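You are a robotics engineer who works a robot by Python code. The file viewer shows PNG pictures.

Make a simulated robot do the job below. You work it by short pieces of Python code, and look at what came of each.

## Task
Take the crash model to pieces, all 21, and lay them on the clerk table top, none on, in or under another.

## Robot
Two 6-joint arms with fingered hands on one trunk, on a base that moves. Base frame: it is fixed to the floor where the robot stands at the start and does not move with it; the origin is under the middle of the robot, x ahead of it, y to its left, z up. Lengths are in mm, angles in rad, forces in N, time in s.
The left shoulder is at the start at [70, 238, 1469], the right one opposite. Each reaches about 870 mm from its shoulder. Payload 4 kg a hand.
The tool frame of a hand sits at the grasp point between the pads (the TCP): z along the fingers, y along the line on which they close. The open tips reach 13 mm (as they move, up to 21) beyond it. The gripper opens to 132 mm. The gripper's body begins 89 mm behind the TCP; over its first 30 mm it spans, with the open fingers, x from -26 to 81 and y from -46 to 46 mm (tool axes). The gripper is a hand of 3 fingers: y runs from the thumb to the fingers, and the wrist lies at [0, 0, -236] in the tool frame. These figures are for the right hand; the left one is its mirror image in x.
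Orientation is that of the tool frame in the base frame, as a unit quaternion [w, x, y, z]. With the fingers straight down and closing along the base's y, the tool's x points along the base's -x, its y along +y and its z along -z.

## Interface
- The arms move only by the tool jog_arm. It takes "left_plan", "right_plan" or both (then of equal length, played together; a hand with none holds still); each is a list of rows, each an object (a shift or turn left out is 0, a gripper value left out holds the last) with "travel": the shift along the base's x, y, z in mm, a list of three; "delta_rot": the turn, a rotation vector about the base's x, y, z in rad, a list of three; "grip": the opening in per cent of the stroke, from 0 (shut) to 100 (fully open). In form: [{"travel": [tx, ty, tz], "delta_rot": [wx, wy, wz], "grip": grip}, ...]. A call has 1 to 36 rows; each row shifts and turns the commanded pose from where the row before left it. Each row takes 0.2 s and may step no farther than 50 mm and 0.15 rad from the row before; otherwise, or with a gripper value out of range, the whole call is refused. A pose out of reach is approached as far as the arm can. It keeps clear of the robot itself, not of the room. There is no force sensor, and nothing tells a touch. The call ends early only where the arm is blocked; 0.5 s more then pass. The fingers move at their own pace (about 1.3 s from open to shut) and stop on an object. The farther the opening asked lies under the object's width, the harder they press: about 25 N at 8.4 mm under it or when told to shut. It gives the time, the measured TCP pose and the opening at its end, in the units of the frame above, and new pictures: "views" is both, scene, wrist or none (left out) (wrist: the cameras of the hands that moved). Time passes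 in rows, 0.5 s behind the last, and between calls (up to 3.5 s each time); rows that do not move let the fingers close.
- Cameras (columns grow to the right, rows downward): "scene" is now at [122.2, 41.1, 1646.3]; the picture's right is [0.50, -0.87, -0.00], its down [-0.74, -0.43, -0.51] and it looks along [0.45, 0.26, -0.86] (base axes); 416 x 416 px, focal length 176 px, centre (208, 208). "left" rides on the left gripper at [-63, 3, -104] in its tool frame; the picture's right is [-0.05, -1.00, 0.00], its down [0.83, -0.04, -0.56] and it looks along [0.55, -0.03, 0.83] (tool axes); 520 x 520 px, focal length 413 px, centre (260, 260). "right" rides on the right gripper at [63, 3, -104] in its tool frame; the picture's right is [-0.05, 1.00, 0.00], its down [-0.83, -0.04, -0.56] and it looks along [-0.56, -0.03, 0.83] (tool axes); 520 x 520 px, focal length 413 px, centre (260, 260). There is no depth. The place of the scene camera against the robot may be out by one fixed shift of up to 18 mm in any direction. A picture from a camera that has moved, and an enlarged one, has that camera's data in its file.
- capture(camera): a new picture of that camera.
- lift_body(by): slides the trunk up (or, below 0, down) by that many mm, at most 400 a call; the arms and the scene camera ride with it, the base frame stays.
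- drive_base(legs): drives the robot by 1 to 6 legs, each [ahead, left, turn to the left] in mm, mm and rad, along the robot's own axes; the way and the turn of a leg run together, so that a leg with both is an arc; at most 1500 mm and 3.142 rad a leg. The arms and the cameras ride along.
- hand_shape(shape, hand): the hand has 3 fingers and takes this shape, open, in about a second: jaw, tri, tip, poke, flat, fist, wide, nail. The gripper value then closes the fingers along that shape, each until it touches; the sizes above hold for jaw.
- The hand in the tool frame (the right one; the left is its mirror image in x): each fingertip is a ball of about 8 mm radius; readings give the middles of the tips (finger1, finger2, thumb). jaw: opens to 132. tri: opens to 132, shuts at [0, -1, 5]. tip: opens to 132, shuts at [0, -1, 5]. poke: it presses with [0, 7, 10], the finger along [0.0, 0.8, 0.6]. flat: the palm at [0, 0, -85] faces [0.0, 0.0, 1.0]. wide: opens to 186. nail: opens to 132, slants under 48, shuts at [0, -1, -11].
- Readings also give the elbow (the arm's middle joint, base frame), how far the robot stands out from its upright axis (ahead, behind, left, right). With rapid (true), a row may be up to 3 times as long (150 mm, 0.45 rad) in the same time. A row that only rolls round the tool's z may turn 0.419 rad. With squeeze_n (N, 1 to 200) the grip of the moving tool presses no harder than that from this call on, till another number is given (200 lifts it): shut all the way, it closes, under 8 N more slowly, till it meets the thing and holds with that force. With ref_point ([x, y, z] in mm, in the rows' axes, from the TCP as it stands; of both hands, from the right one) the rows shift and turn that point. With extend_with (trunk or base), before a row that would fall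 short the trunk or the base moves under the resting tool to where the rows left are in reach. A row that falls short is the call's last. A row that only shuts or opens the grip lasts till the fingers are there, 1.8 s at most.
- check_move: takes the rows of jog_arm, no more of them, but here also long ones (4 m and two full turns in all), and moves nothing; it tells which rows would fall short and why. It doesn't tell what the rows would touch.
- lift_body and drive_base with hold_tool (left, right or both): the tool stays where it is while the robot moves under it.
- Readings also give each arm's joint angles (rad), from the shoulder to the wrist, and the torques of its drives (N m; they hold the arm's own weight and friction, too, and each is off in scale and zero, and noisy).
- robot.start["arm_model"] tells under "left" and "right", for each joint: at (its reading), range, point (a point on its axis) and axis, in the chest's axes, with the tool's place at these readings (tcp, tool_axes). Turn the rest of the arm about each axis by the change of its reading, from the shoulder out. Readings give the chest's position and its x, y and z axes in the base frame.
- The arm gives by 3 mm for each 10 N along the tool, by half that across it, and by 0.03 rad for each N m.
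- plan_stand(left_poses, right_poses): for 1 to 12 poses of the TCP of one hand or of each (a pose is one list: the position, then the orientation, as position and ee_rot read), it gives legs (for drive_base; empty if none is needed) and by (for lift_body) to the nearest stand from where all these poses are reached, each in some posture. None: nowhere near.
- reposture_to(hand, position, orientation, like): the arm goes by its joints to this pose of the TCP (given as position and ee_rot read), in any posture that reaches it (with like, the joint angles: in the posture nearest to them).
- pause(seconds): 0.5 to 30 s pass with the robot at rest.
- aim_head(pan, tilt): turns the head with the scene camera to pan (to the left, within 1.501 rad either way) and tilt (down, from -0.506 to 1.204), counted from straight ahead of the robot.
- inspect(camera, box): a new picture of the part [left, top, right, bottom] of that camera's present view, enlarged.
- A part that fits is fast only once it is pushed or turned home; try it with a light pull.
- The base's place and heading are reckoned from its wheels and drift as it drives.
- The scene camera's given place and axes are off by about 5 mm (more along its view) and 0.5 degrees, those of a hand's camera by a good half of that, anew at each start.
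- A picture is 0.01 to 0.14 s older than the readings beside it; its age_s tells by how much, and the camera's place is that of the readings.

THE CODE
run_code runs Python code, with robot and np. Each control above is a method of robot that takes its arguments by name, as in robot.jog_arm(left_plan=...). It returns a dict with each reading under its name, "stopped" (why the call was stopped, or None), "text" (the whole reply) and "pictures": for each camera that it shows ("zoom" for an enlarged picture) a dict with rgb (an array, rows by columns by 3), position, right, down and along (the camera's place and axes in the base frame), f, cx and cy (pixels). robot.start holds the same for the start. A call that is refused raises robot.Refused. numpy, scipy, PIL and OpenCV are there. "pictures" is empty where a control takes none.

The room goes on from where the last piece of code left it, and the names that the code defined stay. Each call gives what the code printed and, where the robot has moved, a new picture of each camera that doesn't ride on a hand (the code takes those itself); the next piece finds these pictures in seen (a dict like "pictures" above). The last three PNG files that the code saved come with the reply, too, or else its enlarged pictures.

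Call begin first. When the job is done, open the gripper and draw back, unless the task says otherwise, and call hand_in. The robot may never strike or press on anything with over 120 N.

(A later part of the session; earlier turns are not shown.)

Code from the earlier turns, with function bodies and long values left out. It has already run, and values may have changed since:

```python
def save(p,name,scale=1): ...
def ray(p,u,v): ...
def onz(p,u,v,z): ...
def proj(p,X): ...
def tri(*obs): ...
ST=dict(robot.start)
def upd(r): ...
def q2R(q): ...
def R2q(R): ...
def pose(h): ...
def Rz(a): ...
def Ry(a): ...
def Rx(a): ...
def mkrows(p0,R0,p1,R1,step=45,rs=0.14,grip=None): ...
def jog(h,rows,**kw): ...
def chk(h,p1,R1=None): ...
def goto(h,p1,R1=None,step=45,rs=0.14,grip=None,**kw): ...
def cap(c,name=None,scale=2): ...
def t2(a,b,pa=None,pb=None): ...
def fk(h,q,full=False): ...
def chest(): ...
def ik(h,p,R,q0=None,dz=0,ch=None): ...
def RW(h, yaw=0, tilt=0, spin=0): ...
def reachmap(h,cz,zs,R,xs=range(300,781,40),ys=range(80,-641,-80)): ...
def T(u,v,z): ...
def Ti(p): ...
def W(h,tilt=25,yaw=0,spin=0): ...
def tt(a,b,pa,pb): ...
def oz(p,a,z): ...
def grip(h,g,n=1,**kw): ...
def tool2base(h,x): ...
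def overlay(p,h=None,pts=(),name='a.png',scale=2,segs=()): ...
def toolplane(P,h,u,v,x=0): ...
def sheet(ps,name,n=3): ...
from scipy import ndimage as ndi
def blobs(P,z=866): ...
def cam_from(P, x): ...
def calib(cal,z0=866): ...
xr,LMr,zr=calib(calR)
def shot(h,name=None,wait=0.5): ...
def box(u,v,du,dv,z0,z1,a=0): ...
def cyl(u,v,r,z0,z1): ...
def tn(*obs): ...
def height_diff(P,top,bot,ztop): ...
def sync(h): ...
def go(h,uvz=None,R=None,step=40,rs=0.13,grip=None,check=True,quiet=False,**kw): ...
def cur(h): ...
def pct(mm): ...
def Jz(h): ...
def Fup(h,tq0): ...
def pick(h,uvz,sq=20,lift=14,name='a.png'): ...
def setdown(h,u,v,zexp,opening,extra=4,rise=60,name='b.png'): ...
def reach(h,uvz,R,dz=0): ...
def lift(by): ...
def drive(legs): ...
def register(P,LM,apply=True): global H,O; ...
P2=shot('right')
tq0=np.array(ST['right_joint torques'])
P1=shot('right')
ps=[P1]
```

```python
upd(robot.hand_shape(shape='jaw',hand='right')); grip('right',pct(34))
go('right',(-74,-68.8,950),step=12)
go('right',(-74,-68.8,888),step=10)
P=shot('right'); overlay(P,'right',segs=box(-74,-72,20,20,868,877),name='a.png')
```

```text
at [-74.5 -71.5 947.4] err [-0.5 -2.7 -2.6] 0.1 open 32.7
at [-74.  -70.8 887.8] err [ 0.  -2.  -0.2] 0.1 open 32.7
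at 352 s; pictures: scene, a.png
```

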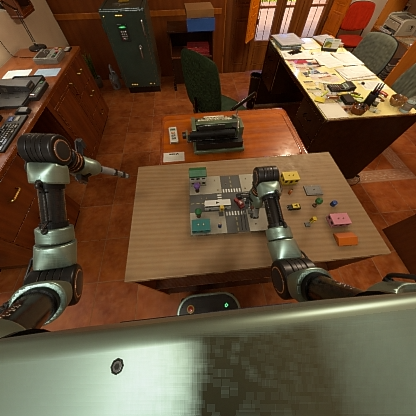

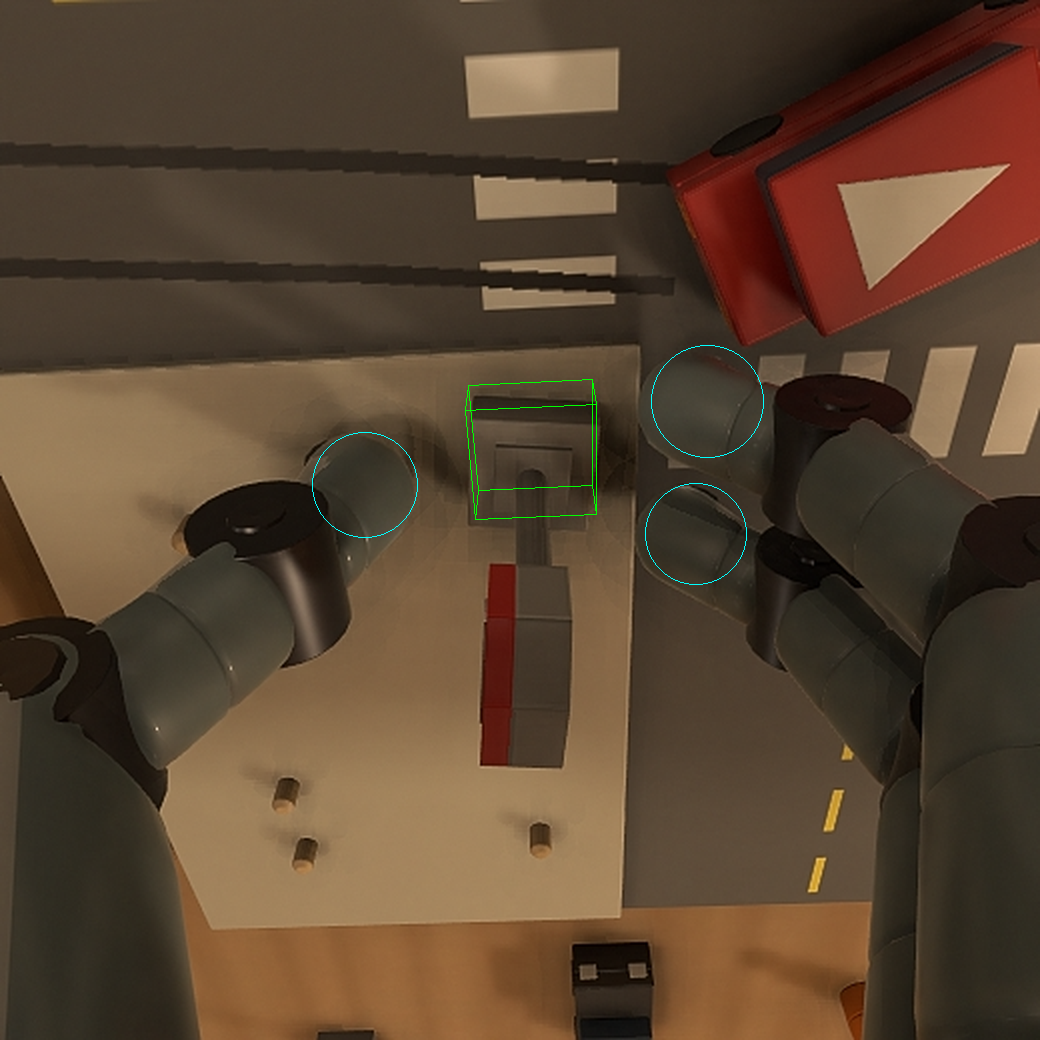

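```python
def touch(h,u,v,zs,thr=2.2):
    tq0=np.array(ST[h+'_joint torques'])
    for z in zs:
        go(h,(u,v,z),check=False,quiet=True); F=Fup(h,tq0); print(z,Ti(ST[h+'_position']),round(F,1))
        if F>thr: break
    return z
go('right',(-74,-71.3,887),check=False)
zt=touch('right',-74,-71.3,(884,882.5,881,879.5))
P=shot('right'); overlay(P,'right',segs=box(-74,-73.5,20,20,868,877),name='a.png')
```

```text
at [-74.5 -74.4 886.6] err [-0.5 -3.1 -0.4] 0.1 open 32.7
884 [-73.5 -74.3 883.9] 2.9
at 354 s; pictures: scene, a.png
```

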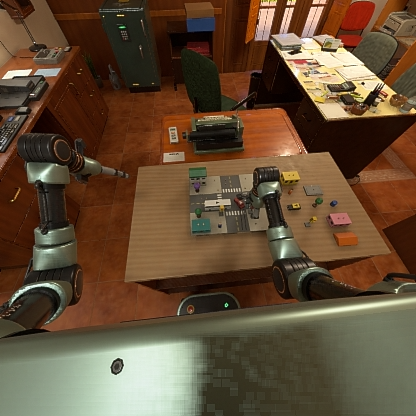

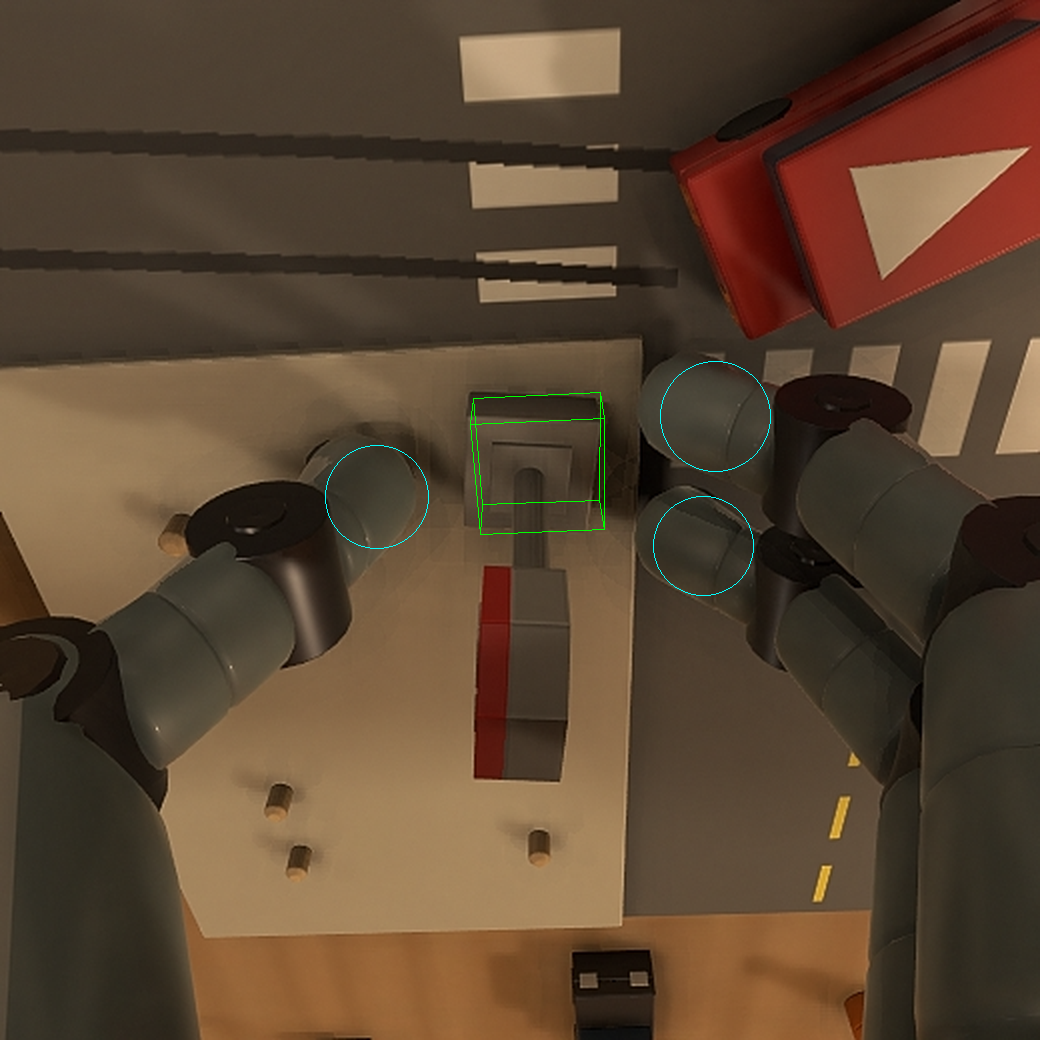

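```python
go('right',(-74.3,-71.1,883),check=False)
grip('right',pct(22),squeeze_n=20); print(ST['right_opening'],ST['right_fingertips'])
grip('right',0); print(ST['right_opening'],ST['right_fingertips'])
P1=shot('right'); tq0=np.array(ST['right_joint torques'])
for z in (886,889,892,897):
    go('right',(-74.3,-71.1,z),step=1.5,check=False); print(round(Fup('right',tq0),1),ST['right_fingertips'])
P2=shot('right'); sheet([P1,P2],'a.png',2)
```

```text
at [-74.4 -73.2 882.2] err [-0.1 -2.1 -0.8] 0.2 open 35.2
26.4 [[12.4, 19.0, 3.9], [-12.0, 18.6, 4.8], [-0.4, -18.7, 3.1]]
25.9 [[12.2, 19.2, 4.5], [-11.8, 19.2, 4.9], [-0.4, -18.7, 3.1]]
at [-74.  -72.5 885.4] err [ 0.3 -1.4 -0.6] 0.3 open 23.1
-3.9 [[12.8, 16.4, 4.9], [-12.3, 15.9, 2.9], [0.3, -17.2, 1.4]]
at [-73.2 -73.3 889.5] err [ 1.1 -2.2  0.5] 0.2 open 14.3
-0.7 [[12.1, 11.4, 4.4], [-12.4, 9.9, 3.7], [-0.5, -11.3, 1.3]]
at [-72.8 -73.1 889.5] err [ 1.5 -2.  -2.5] 0.3 open 12.9
-4.0 [[12.1, 11.4, 4.4], [-12.4, 9.9, 3.7], [-0.5, -10.2, 1.4]]
at [-72.8 -74.7 896.2] err [ 1.5 -3.6 -0.8] 0.3 open 12.3
-5.8 [[12.1, 11.4, 4.4], [-12.4, 9.9, 3.7], [-0.5, -10.2, 1.4]]
at 366 s; pictures: scene, a.png
```

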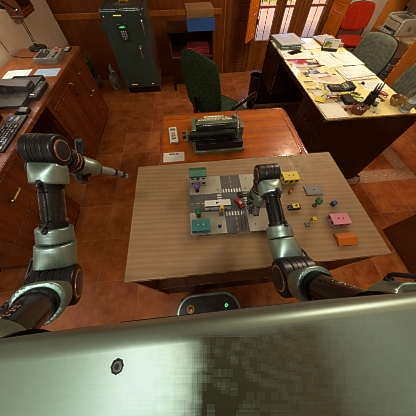

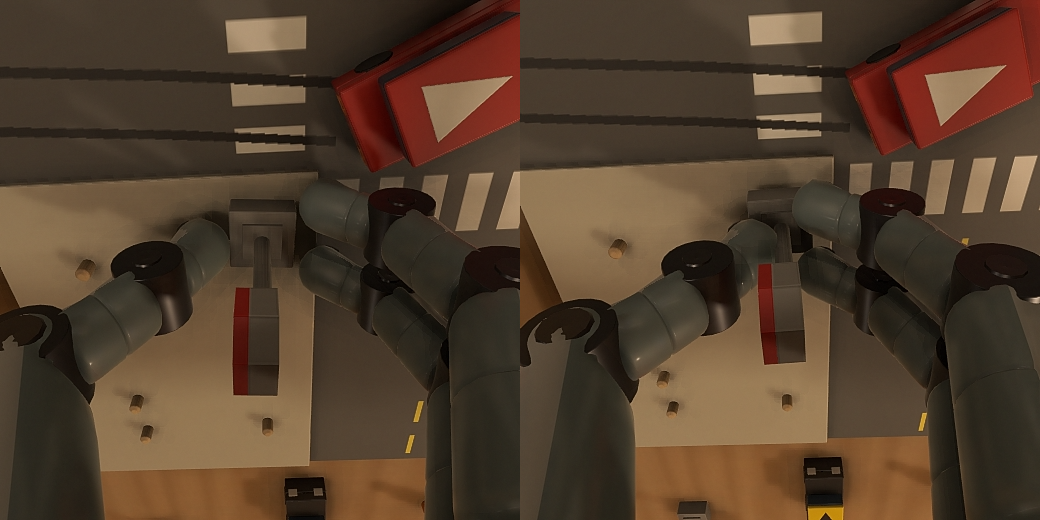

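```python
go('right',(-74.3,-71.1,910),step=1.5); print(round(Fup('right',tq0),1),ST['right_fingertips'])
P1=shot('right')
go('right',(-74.3,-71.1,925),step=4); print(round(Fup('right',tq0),1),ST['right_fingertips'])
P2=shot('right'); sheet([P1,P2],'a.png',2)
```

```text
at [-74.5 -71.6 908.6] err [-0.2 -0.5 -1.4] 0.3 open 12.3
-5.9 [[12.1, 11.4, 4.4], [-12.4, 9.9, 3.7], [-0.5, -10.2, 1.4]]
at [-73.7 -74.2 923.9] err [ 0.6 -3.1 -1.1] 0.3 open 12.3
-5.7 [[12.1, 11.4, 4.4], [-12.4, 9.9, 3.7], [-0.5, -10.2, 1.4]]
at 370 s; pictures: scene, a.png
```

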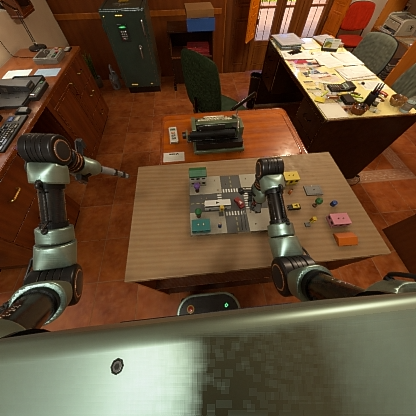

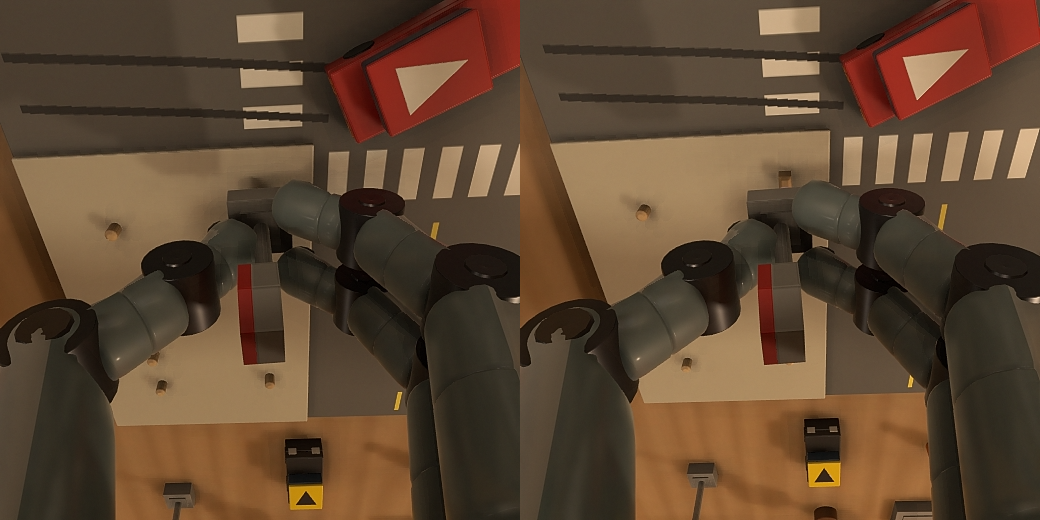

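```python
go('right',(-130,-180,920),step=15)
go('right',(-225,-250,905),step=15)
setdown('right',-225,-250,871,36,extra=9,rise=85);
go('right',(-120,-150,965),grip=pct(42))
go('right',(-24,-28,955),W('right',0,0,27))
go('right',(-24,-28,920),step=15)
P=shot('right'); overlay(P,'right',segs=box(-23.5,-29.5,57,25,866,878,27),name='a.png')
```

```text
at [-130.  -183.8  918. ] err [-0.  -3.8 -2. ] 0.3 open 12.3
at [-226.5 -252.3  903.3] err [-1.5 -2.3 -1.7] 0.4 open 12.2
at [-225.3 -252.4  881.8] err [-0.3 -2.4 -3.2] 0.3 open 12.2
[(874.5, 871.6, 0.5), (873.0, 869.8, 1.2), (871.5, 869.4, 5.6)] open 12.5
at [-224.8 -252.7  892. ] err [ 0.2 -2.7 -3.5] 0.4 open 36.6
at [-116.2 -151.6  960.7] err [ 3.8 -1.6 -4.3] 0.4 open 42.2
at [-25.2 -30.4 951.8] err [-1.2 -2.4 -3.2] 0.2 open 42.2
at [-24.9 -30.4 917.4] err [-0.9 -2.4 -2.6] 0.2 open 42.2
at 387 s; pictures: scene, b.png, a.png
```

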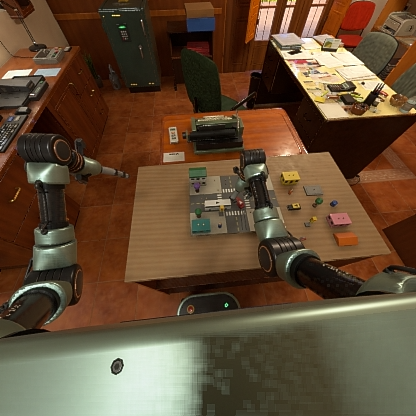

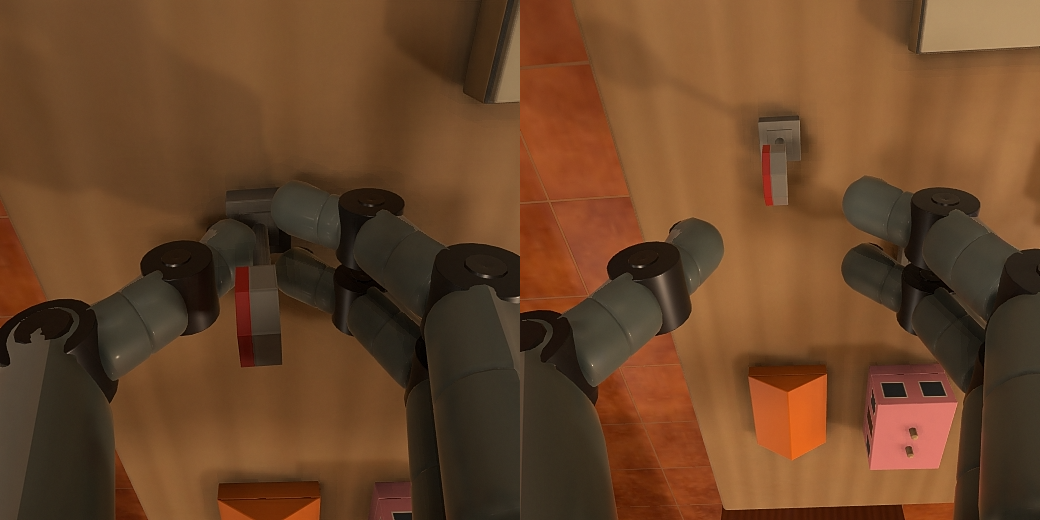

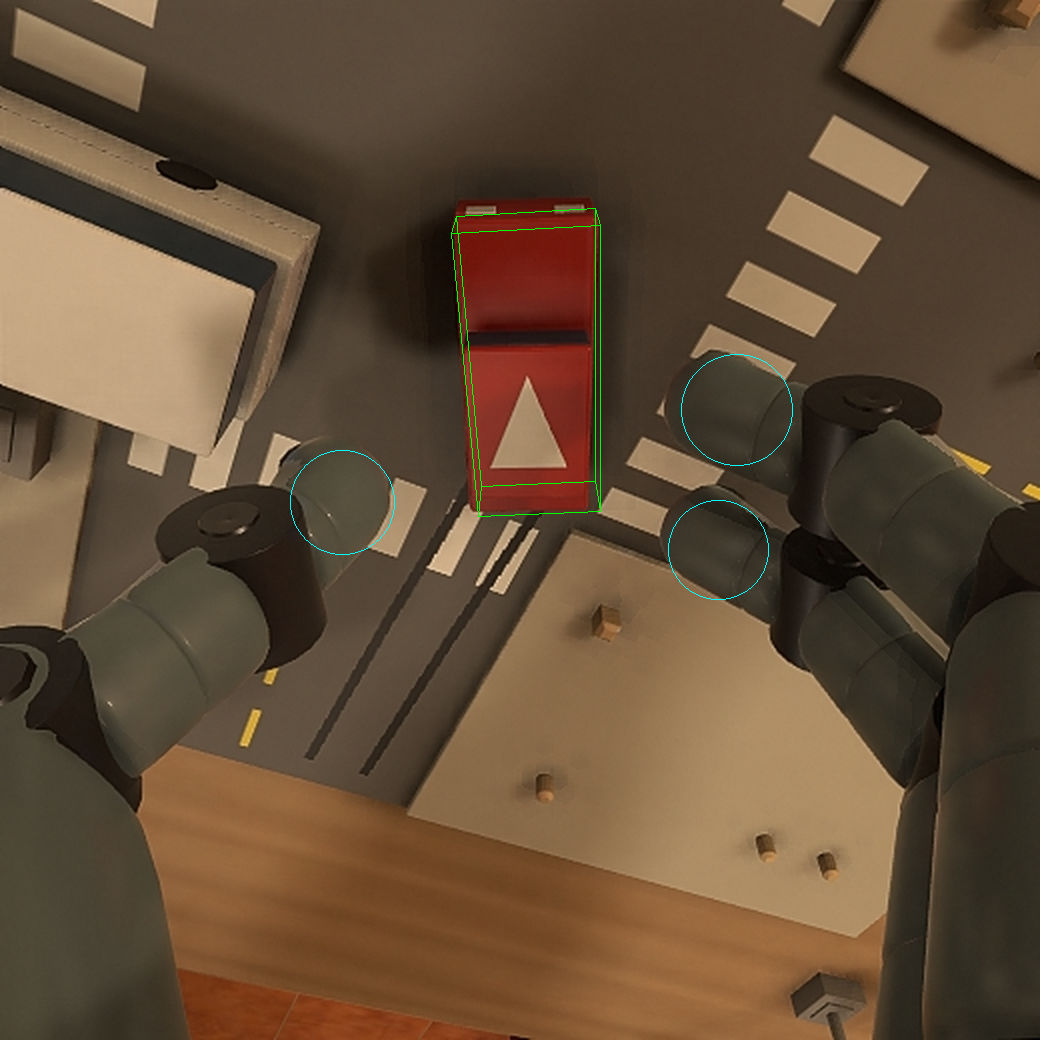

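```python
print([oz(P,a,899) for a in [(210,453),(255,290)]],oz(P,(320,227),867))
p,R=pose('right')
for a in [(210,453),(255,290)]: print(R.inv().apply(T(*oz(P,a,899))-p))
print(R.inv().apply(T(*oz(P,(528,440),888))-p))
```

```text
[array([-48.1,  19.2, 899. ]), array([-17.7,  19. , 899. ])] [-15.3  16.4 867. ]
[  1.9 -54.8  18.6]
[ 28.9 -40.9  18.6]
[-4.2 -1.6 29.6]
at 387 s; pictures: none, as the robot has not moved
```

```python
grip('right',pct(35))
pick('right',(-25.5,-27.5,885),16,name='a.png');
```

```text
at [-23.8 -28.7 882. ] err [ 1.7 -1.2 -3. ] 0.2 open 34.9
held 20.3 [[12.0, 18.2, 5.5], [-11.2, 17.3, 4.9], [0.2, -19.1, 3.2]]
at [-24.7 -29.5 896.4] err [ 0.8 -2.  -2.6] 0.2 open 19.9
F -0.3
at 393 s; pictures: scene, a.png
```

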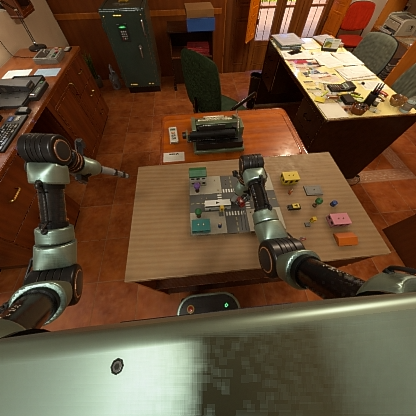

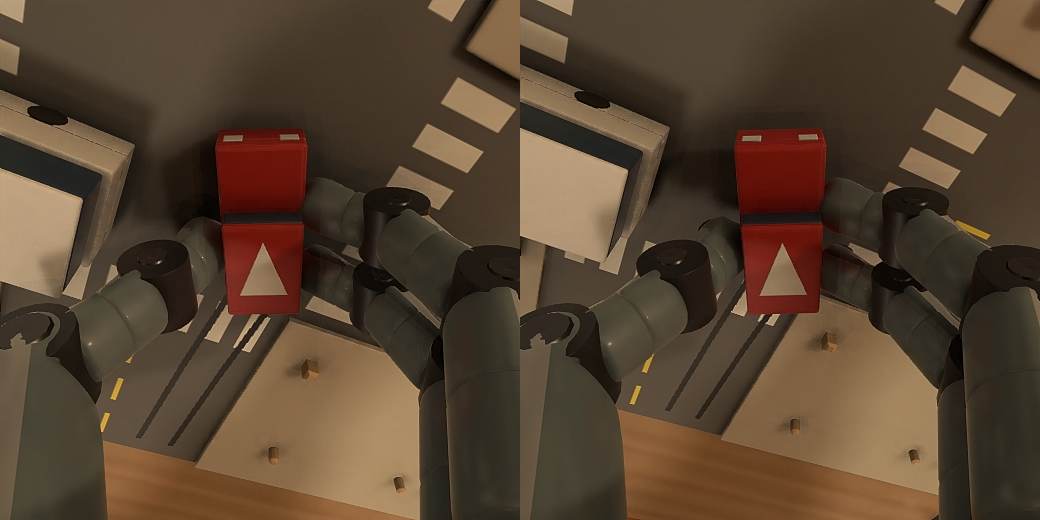

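```python
go('right',(-25.5,-27.5,918),step=10)
go('right',(-110,-100,912),W('right',0,0,10),step=25)
go('right',(-225,-140,900),W('right',0,0,0),step=25)
setdown('right',-225,-140,868.5,40,rise=45);
go('right',(-130,-150,960),W('right',10),grip=100)
go('right',(-40,-200,1060),W('right',30))
go('right',(-60,-330,1100),W('right',33))
P=shot('right','a.png')
```

```text
at [-25.  -30.5 915.2] err [ 0.5 -3.  -2.8] 0.2 open 19.9
at [-108.3 -102.8  909.3] err [ 1.7 -2.8 -2.7] 0.3 open 19.8
at [-225.  -142.1  896.7] err [ 0.  -2.1 -3.3] 0.3 open 19.8
at [-224.5 -141.9  868.1] err [ 0.5 -1.9 -3.9] 0.1 open 19.8
at [-225.8 -143.4  867.8] err [-0.8 -3.4 -2.7] 0.1 open 19.8
at [-225.1 -142.7  866. ] err [-0.1 -2.7 -3. ] 0.1 open 19.8
[(872.0, 868.1, 1.9), (870.5, 867.8, 1.9), (869.0, 866.0, 1.9), (867.5, 865.4, 3.1)] open 19.9
at [-225.9 -143.4  909.6] err [-0.9 -3.4 -2.9] 0.2 open 40.0
at [-130.5 -152.4  956.2] err [-0.5 -2.4 -3.8] 0.2 open 131.5
at [ -39.7 -203.7 1056.6] err [ 0.3 -3.7 -3.4] 0.4 open 131.5
Traceback (most recent call last):
  File "code66", line 8, in <module>
    go('right',(-60,-330,1100),W('right',33))
    ~~^^^^^^^^^^^^^^^^^^^^^^^^^^^^^^^^^^^^^^^
  File "code24", line 12, in go
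    if not t.startswith('every row'): raise RuntimeError(t)
                                      ^^^^^^^^^^^^^^^^^^^^^
RuntimeError: right hand would fall short: row 1 (row 1: the arm can't take that pose from this posture; short by 20.0 mm and 0.0 rad; the last pose is in reach with the trunk moved by 50.0 mm; with extend_with the robot looks for a place from which the rows are in reach)
right fingertips at the last pose, as now bent (base frame): [[640.0, 112.0, 1099.0], [621.0, 105.0, 1086.0], [577.0, 247.0, 1094.0]]
at 407 s; pictures: scene, b.png
```

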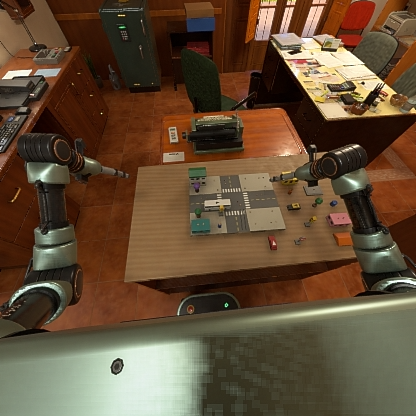

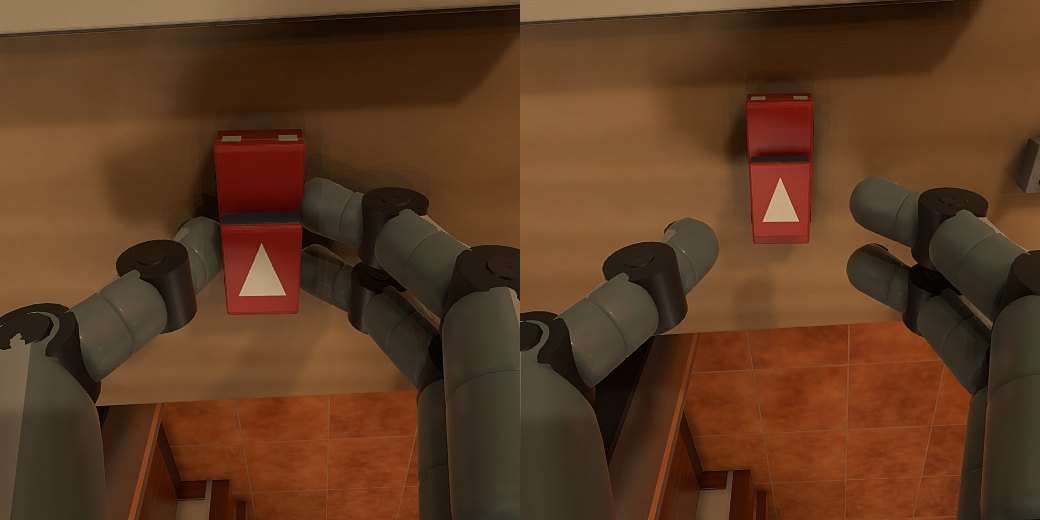

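```python
sync('right')
go('right',(0,-40,1040),W('right',20,0,-40))
go('right',(0,-20,1030),W('right',15,0,-75))
B1=shot('right','a.png')
go('right',(-90,-40,1020),W('right',15,0,-75))
B2=shot('right','b.png')
go('right',(90,-20,1040),W('right',20,0,-70))
B3=shot('right','c.png')
```

```text
at [  -0.8  -39.2 1040.2] err [-0.8  0.8  0.2] 0.7 open 131.5
Traceback (most recent call last):
  File "code67", line 4, in <module>
    go('right',(0,-20,1030),W('right',15,0,-75))
    ~~^^^^^^^^^^^^^^^^^^^^^^^^^^^^^^^^^^^^^^^^^^
  File "code24", line 12, in go
    if not t.startswith('every row'): raise RuntimeError(t)
                                      ^^^^^^^^^^^^^^^^^^^^^
RuntimeError: right hand would fall short: row 1 (row 1: the arm would meet the robot's body; short by 6.0 mm and 0.14 rad; the last pose is in reach with the trunk moved by -50.0 mm; with extend_with the robot looks for a place from which the rows are in reach)
right fingertips at the last pose, as now bent (base frame): [[496.0, 438.0, 1008.0], [482.0, 458.0, 1006.0], [604.0, 534.0, 1045.0]]
at 409 s; pictures: scene
```

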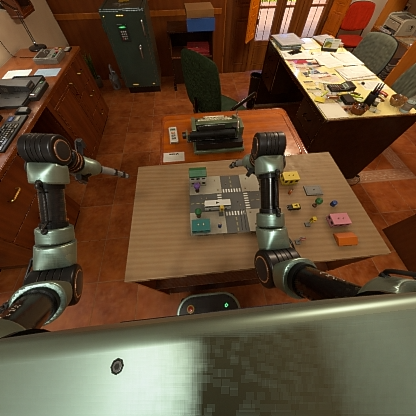

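```python
go('right',(0,-45,1030),W('right',15,0,-70))
B1=shot('right','a.png')
go('right',(-80,-70,1010),W('right',15,0,-72))
B2=shot('right','b.png')
go('right',(100,-40,1040),W('right',20,0,-70))
B3=shot('right','c.png')
```

```text
at [   0.6  -44.7 1030.2] err [0.6 0.3 0.2] 0.6 open 131.5
at [ -79.3  -68.7 1008.3] err [ 0.7  1.3 -1.7] 0.8 open 131.5
at [ 100.2  -39.2 1040.8] err [0.2 0.8 0.8] 0.6 open 131.5
at 414 s; pictures: scene, a.png, b.png, c.png
```

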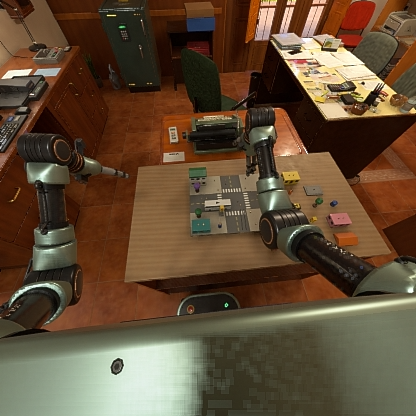

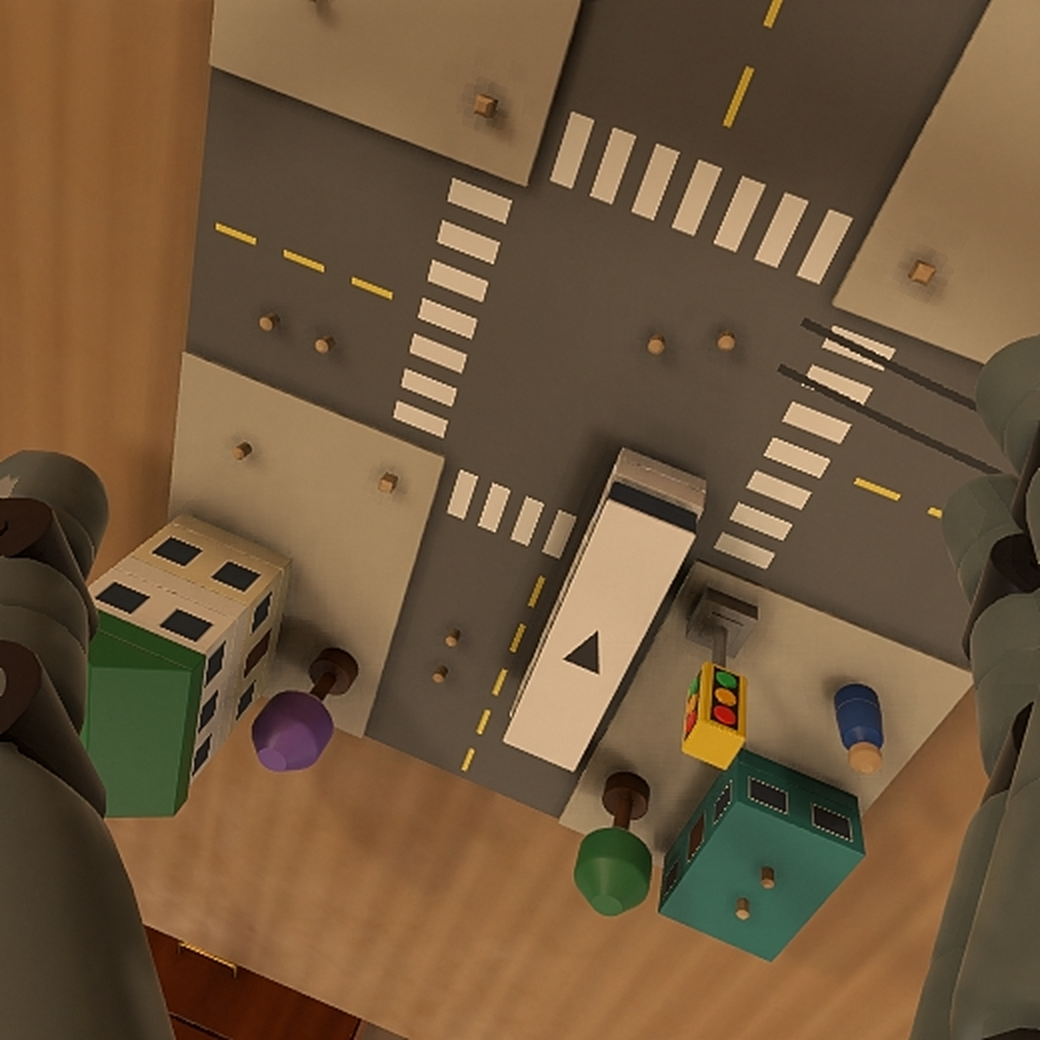

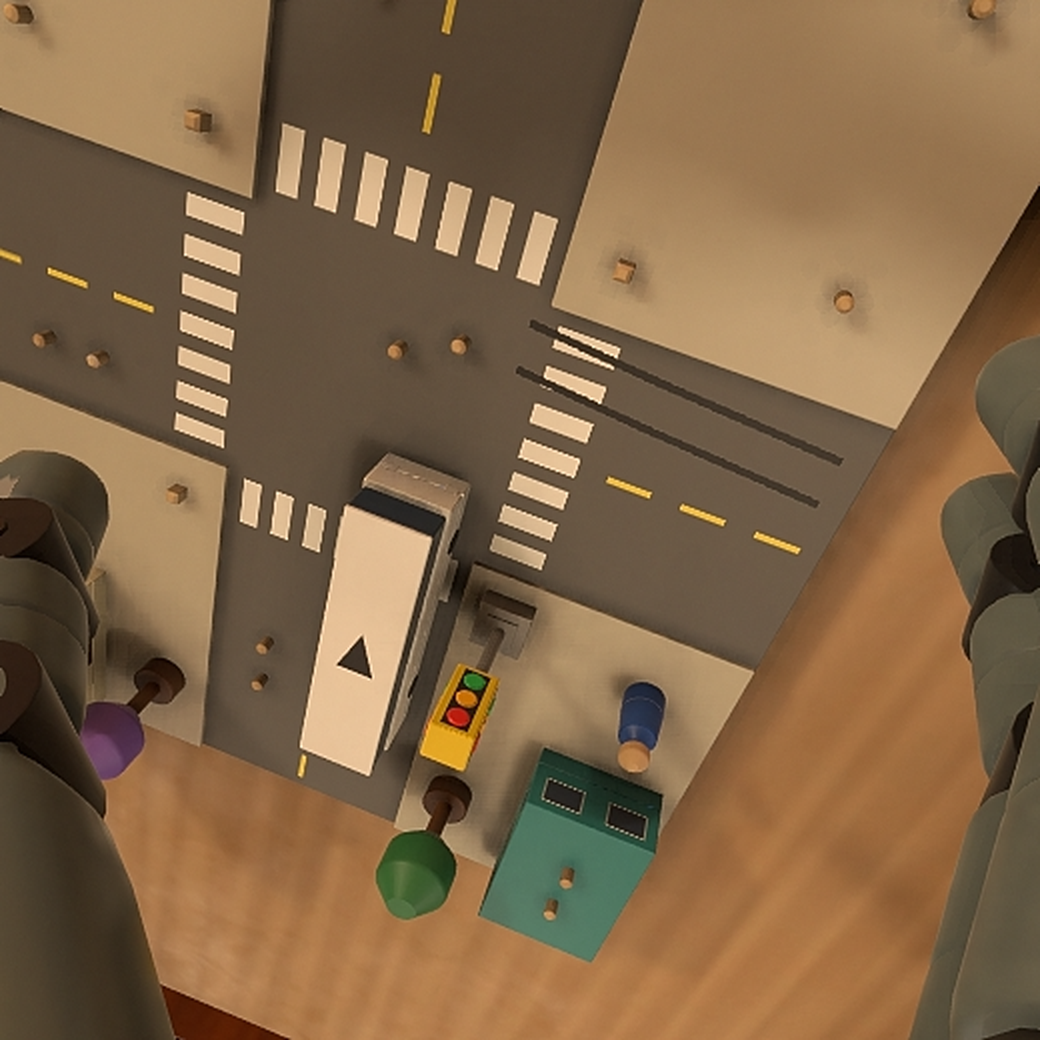

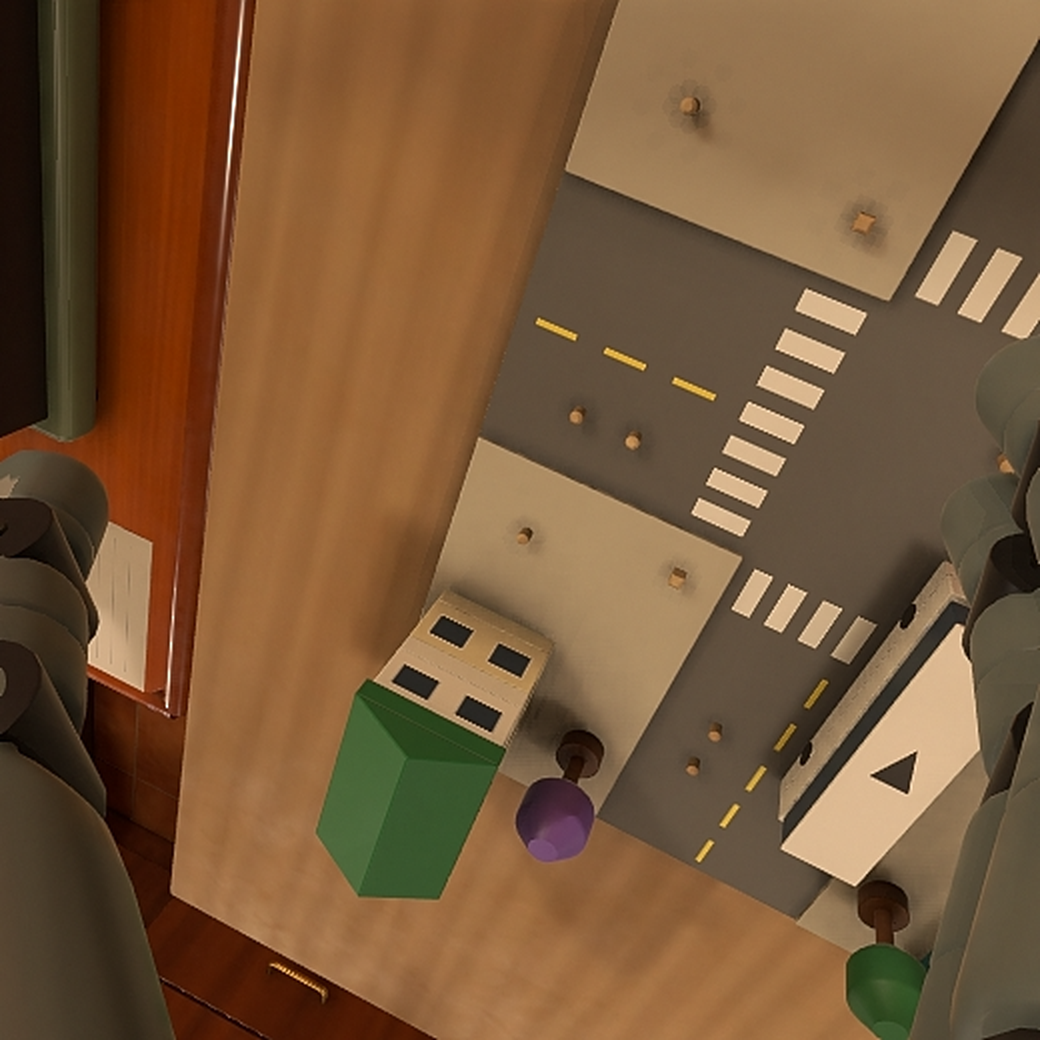

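```python
a,b,c=B1,B2,B3
for k,o in {'bus FL':[(a,608,499),(b,345,505)],'bus FR':[(a,694,532),(b,432,536)],'bus BL':[(a,504,741),(b,301,749),(c,781,848)],'bus BR':[(a,572,771),(b,369,775),(c,857,886)],
'tl top':[(a,707,748),(b,445,748)],'tl top c':[(a,724,768),(b,462,770)],'tl foot':[(a,720,628),(b,501,630)],'fig':[(a,866,757),(b,633,757)],'fig base':[(a,856,696),(b,644,694)],
'tree top':[(a,610,905),(b,402,908)],'tree base':[(a,626,797),(b,447,800),(c,883,906)],'purple top':[(a,281,759),(c,545,849)],'purple base':[(a,333,672),(b,159,681),(c,579,755)],
'teal peg1':[(a,768,880),(b,566,881)],'teal peg2':[(a,742,912),(b,550,913)],'teal c1':[(a,659,911),(b,480,915)],'teal c2':[(a,772,961),(b,591,961)],'teal c3':[(a,864,853),(b,658,853)],
'roof eave near R':[(a,191,672),(c,497,765)],'roof eave near L':[(a,173,816),(c,439,898)],'house base near R':[(a,290,557),(c,552,640)],'house base far R':[(a,183,516),(c,451,590)]}.items():
    print(k,*tn(*o))
print('ridge',oz(c,(407,757),964),oz(c,(360,896),964),'far eave',oz(c,(358,694),946),oz(c,(317,832),946))
print('table corner',oz(c,(171,891),850),oz(c,(436,1038),850),oz(c,(255,0),850),oz(a,(146,925),850),oz(b,(160,985),850))
print('plate',oz(a,(363,735),868),oz(a,(559,817),868),oz(a,(183,352),868),oz(b,(753,671),868))
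register(B1,LMr,False);register(B2,LMr,False);register(B3,LMr,False)
```

```text
bus FL [-16.5  15.9 904.1] [0.2 0.2]
bus FR [-45.6  16.5 901.9] [0.2 0.2]
bus BL [-16.6 132.6 902.8] [0.2 0.1 0.2]
bus BR [-45.5 130.6 904.4] [0.9 0.7 0.4]
tl top [-73.6  66.5 935.9] [0.7 0.7]
tl top c [-80.8  69.9 938. ] [0.4 0.4]
tl foot [-74.2  63.3 875.6] [0.3 0.3]
fig [-133.    72.6  902. ] [0.2 0.2]
fig base [-132.8   72.3  869.4] [0.5 0.5]
tree top [-76.2 162.3 929.2] [0.5 0.5]
tree base [-75.6 163.4 874.3] [0.6 0.3 0.3]
purple top [ 62.7 169.4 923.1] [0.3 0.3]
purple base [ 64.3 164.5 873.3] [0.3 0.7 0.5]
teal peg1 [-131.4  144.5  903.8] [0.4 0.4]
teal peg2 [-131.7  168.7  902.4] [0.5 0.5]
teal c1 [-106.6  196.8  896.1] [0.1 0.1]
teal c2 [-157.1  194.6  897.9] [0.6 0.6]
teal c3 [-159.3  121.3  894.2] [0.3 0.3]
roof eave near R [ 92.3 115.3 946.5] [0.2 0.2]
roof eave near L [ 92.  193.9 947.6] [0.1 0.1]
house base near R [ 95.6 116.5 869.6] [0.2 0.2]
house base far R [142.5 113.1 874.6] [0.5 0.5]
ridge [119.3 111.7 964. ] [118.6 191.3 964. ] far eave [146.6 115.7 946. ] [147.2 196.2 946. ]
table corner [267.  476.3 850. ] [ 60.3 472.9 850. ] [283.4 -67.1 850. ] [153.8 474.7 850. ] [ 66.8 472.1 850. ]
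plate [ 44.6 200.7 868. ] [-54.9 199.6 868. ] [153.2  44.6 868. ] [-163.9   44.7  868. ]
matched 16 of 33 shift [0.53, -1.59, -0.21] rms 0.17
matched 15 of 26 shift [0.82, -1.52, -0.09] rms 0.21
matched 8 of 22 shift [0.49, -1.83, 0.04] rms 0.15
at 414 s; pictures: none, as the robot has not moved
```

```python
go('right',(20,-110,1050),W('right',25,0,-20))
go('right',(-20,-160,1060),W('right',28,0,0))
print(Ti(ST['left_position']))
drive([[0,-260,0]])
upd(robot.aim_head(pan=0.2,tilt=1.05))
posesL=[((30,90,1040),W('left',20)),((0,70,1020),W('left',10,0,-40)),((0,75,1020),W('left',10,0,-80)),((-50,90,1010),W('left',15,0,-120)),((0,130,1020),W('left',15,0,50)),((-20,80,1020),W('left',35,0,0)),((20,70,1010),W('left',10,0,0))]
for p,R in posesL: print(chk('left',T(*p),R)[:170])
```

```text
at [  19.7 -110.2 1049.4] err [-0.3 -0.2 -0.6] 0.5 open 131.5
at [ -21.2 -158.8 1057.3] err [-1.2  1.2 -2.7] 0.3 open 131.5
[  -4.8  488.1 1091.9]
[38.0, 201.1, 0.39] [-576.8 -106.8    0. ]
every row is in reach
left fingertips at the last pose, as now bent (base frame): [[520.0, 675.0, 1041.0], [499.0, 667.0, 1033.0], [563.0, 532.0, 1038.0]]
every row is in reach
left fingertips at the last pose, as now bent (base frame): [[549.0, 638.0, 1027.0], [527.0, 646.0, 1023.0], [491.0, 502.0, 1009.0]]
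every row is in reach
left fingertips at the last pose, as now bent (base frame): [[581.0, 605.0, 1030.0], [569.0, 625.0, 1029.0], [449.0, 539.0, 1005.0]]
left hand would fall short: row 1 (row 1: the arm would meet the robot's body; short by 8.0 mm and 0.105 rad; no clear posture reaches the last pose from here; it does wi
every row is in reach
left fingertips at the last pose, as now bent (base frame): [[429.0, 665.0, 1004.0], [422.0, 642.0, 1000.0], [562.0, 604.0, 1033.0]]
left hand would fall short: row 1 (row 1: the arm would meet the robot's body; short by 26.0 mm and 0.035 rad; no clear posture reaches the last pose from here; it does w
every row is in reach
left fingertips at the last pose, as now bent (base frame): [[518.0, 653.0, 1009.0], [496.0, 644.0, 1005.0], [560.0, 510.0, 1008.0]]
at 421 s; pictures: scene
```

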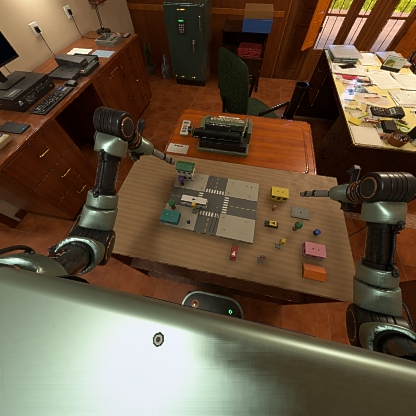

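```python
drive([[0,-40,0]])
calL=[]
for p,R in posesL:
    try:
        go('left',p,R,step=35,rs=0.12); calL.append(shot('left'))
    except RuntimeError as e: print(str(e)[:150])
sheet(calL,'a.png',3)
xl,LMl,zl=calib(calL)
```

```text
[54.9, 165.4, 0.384] [-573.8 -146.2    0. ]
at [  31.6   91.5 1039. ] err [ 1.6  1.5 -1. ] 0.3 open 132.0
at [   0.3   72.3 1019.6] err [ 0.3  2.3 -0.4] 0.3 open 132.0
at [   0.1   76.5 1020.4] err [0.1 1.5 0.4] 0.5 open 132.0
at [ -50.4   92.4 1009.1] err [-0.4  2.4 -0.9] 0.2 open 132.0
at [   0.7  132.  1019.7] err [ 0.7  2.  -0.3] 0.3 open 132.0
at [ -19.8   82.  1020.2] err [0.2 2.  0.2] 0.3 open 132.0
at [  19.8   72.1 1010.7] err [-0.2  2.1  0.7] 0.2 open 132.0
18 75 [17  9  1  1 17 15 15]
mount [-1.02, 1.19, -2.25] [-0.0001, -0.0047, -0.0039] z [868.5   1.5   0.9] sd [1.251, 1.8659, 3.9601, 0.0039, 0.0043, 0.0067, 3.8855, 3.0411, 2.8611]
rms px 0.26091958766518136
[[-0.6 -0.1  0.2 -1.4 -1.2 -0.8]
 [-1.5  2.8  1.4 -7.7 -2.   0.8]
 [ 0.6 -1.2 -0.4  7.   1.6  1.2]
 [-0.6 -0.3 -0.3  1.6 -2.8 -0.5]
 [ 1.6 -0.8 -0.9  2.5  5.   1. ]
 [ 0.   0.2  1.7 -0.7 -0.6 -0.9]
 [ 0.4  1.1 -0.5 -1.6  0.9 -1.4]]
at 441 s; pictures: scene, a.png
```

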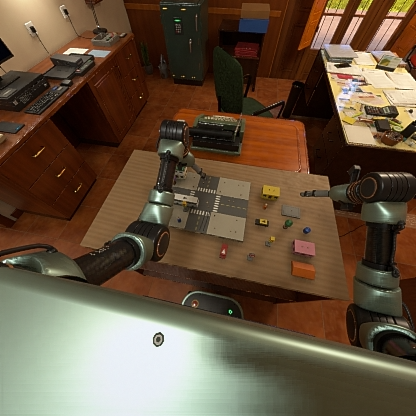

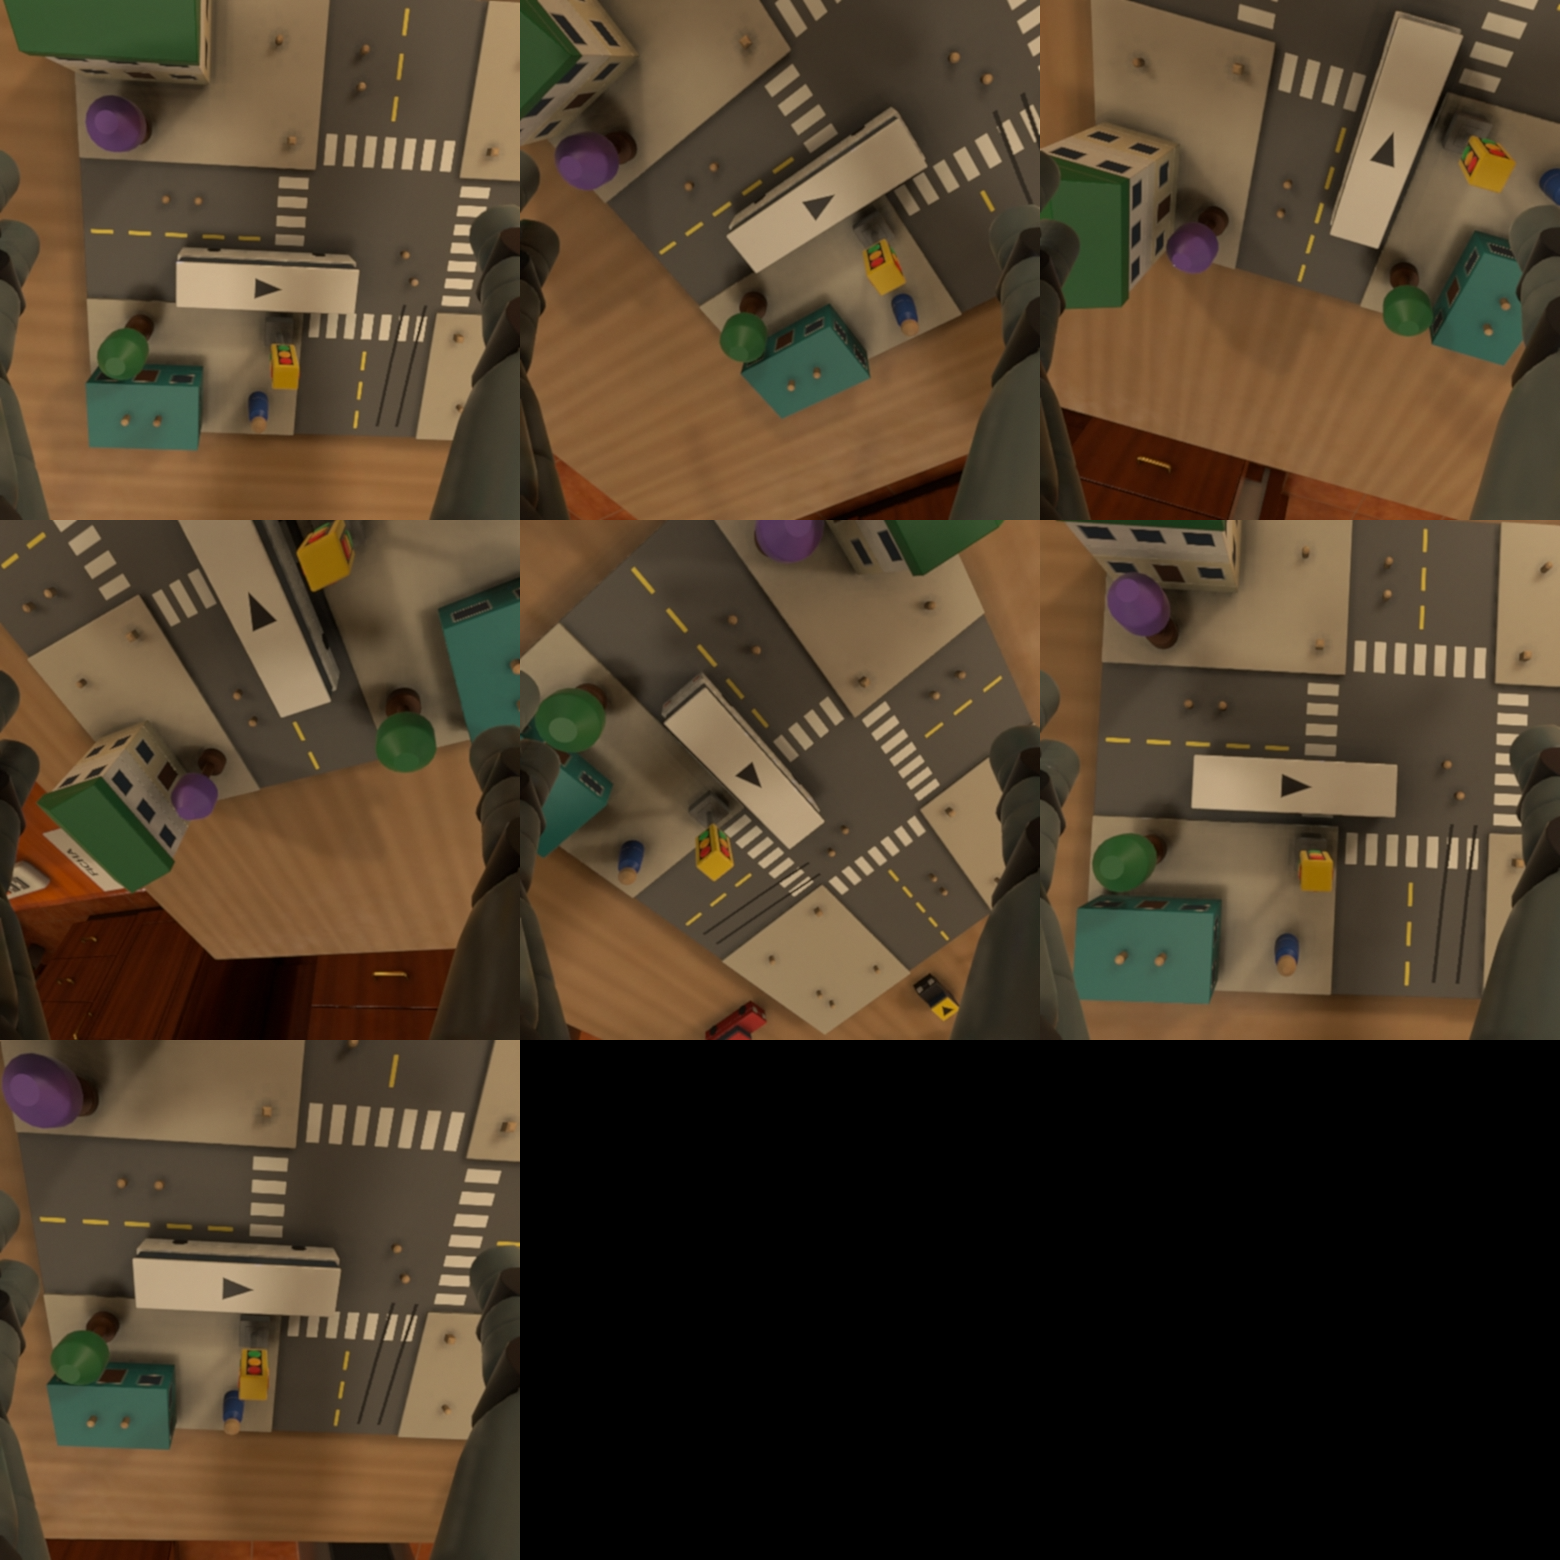

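```python
# full map in the right-hand frame of the start of the work
full=[l for l in LMr[:24]]
for P in (B1,B2,B3):
    for u,v,X in blobs(P):
        x=X[:2]-[0.6,-1.6]
        if min(np.linalg.norm(np.array(full)-x,axis=1))>5: full.append(x)
full=np.array(full); print(full[24:].T)
def blobs2(P,z=866,thr=30):
    im=np.asarray(P['rgb']).astype(float); r=im[...,0]; d=r-ndi.grey_opening(r,size=(25,25))
    lab,n=ndi.label(d>thr); out=[]
    for i,sl in enumerate(ndi.find_objects(lab)):
        m=lab[sl]==i+1; m=m&(d[sl]>0.5*d[sl][m].max()); ys,xs=np.nonzero(m); ys=ys+sl[0].start; xs=xs+sl[1].start
        if len(xs)<12 or len(xs)>900 or xs.min()<2 or ys.min()<2 or xs.max()>517 or ys.max()>517: continue
        st=max(1,len(xs)//80); X=np.array([Ti(onz(P,x+.5,y+.5,z)) for x,y in zip(xs[::st],ys[::st])])
        w=np.sqrt(np.abs(12*np.linalg.eigvalsh(np.cov(X[:,:2].T))))
        if (16<w[1]<21 and 5.5<w[0]<9.5) or (13<w[1]<17.5 and 1.2<w[0]<4.5): out.append((xs.mean()+.5,ys.mean()+.5,Ti(onz(P,xs.mean()+.5,ys.mean()+.5,z))))
    return out
obs=[]
for k,P in enumerate(calL):
    B=blobs2(P); ds=[]
    for u,v,X in B:
        d=np.linalg.norm(full-X[:2],axis=1); j=np.argmin(d)
        if d[j]<7: obs.append((k,j,u,v)); ds.append(X[:2]-full[j])
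    print(k,len(B),len(ds),np.mean(ds,axis=0) if ds else None)
```

```text
[[ 137.9   56.9   57.    33.5   20.2    6.5  -71.3   -6.8  -50.6  -71.3   -6.9   -6.8 -163.6   -6.6   -6.5   -6.4  -45.7   56.8   -9.9  -31.4   96.4  371.9
   308.1  300.4]
 [  -4.8    9.1   36.    59.5   59.6   59.6   23.3   59.7   43.9   36.5   88.7  114.    54.8  140.6  165.8  191.9  168.6   -4.3   46.2  175.7  297.2  150.8
   420.3  435.1]]
0 34 1 [4.8 3.8]
1 16 6 [2.4 1.6]
2 17 13 [ 4.1 -2.2]
3 11 10 [ 2.6 -2.1]
4 37 0 None
5 23 0 None
6 34 0 None
at 441 s; pictures: none, as the robot has not moved
```

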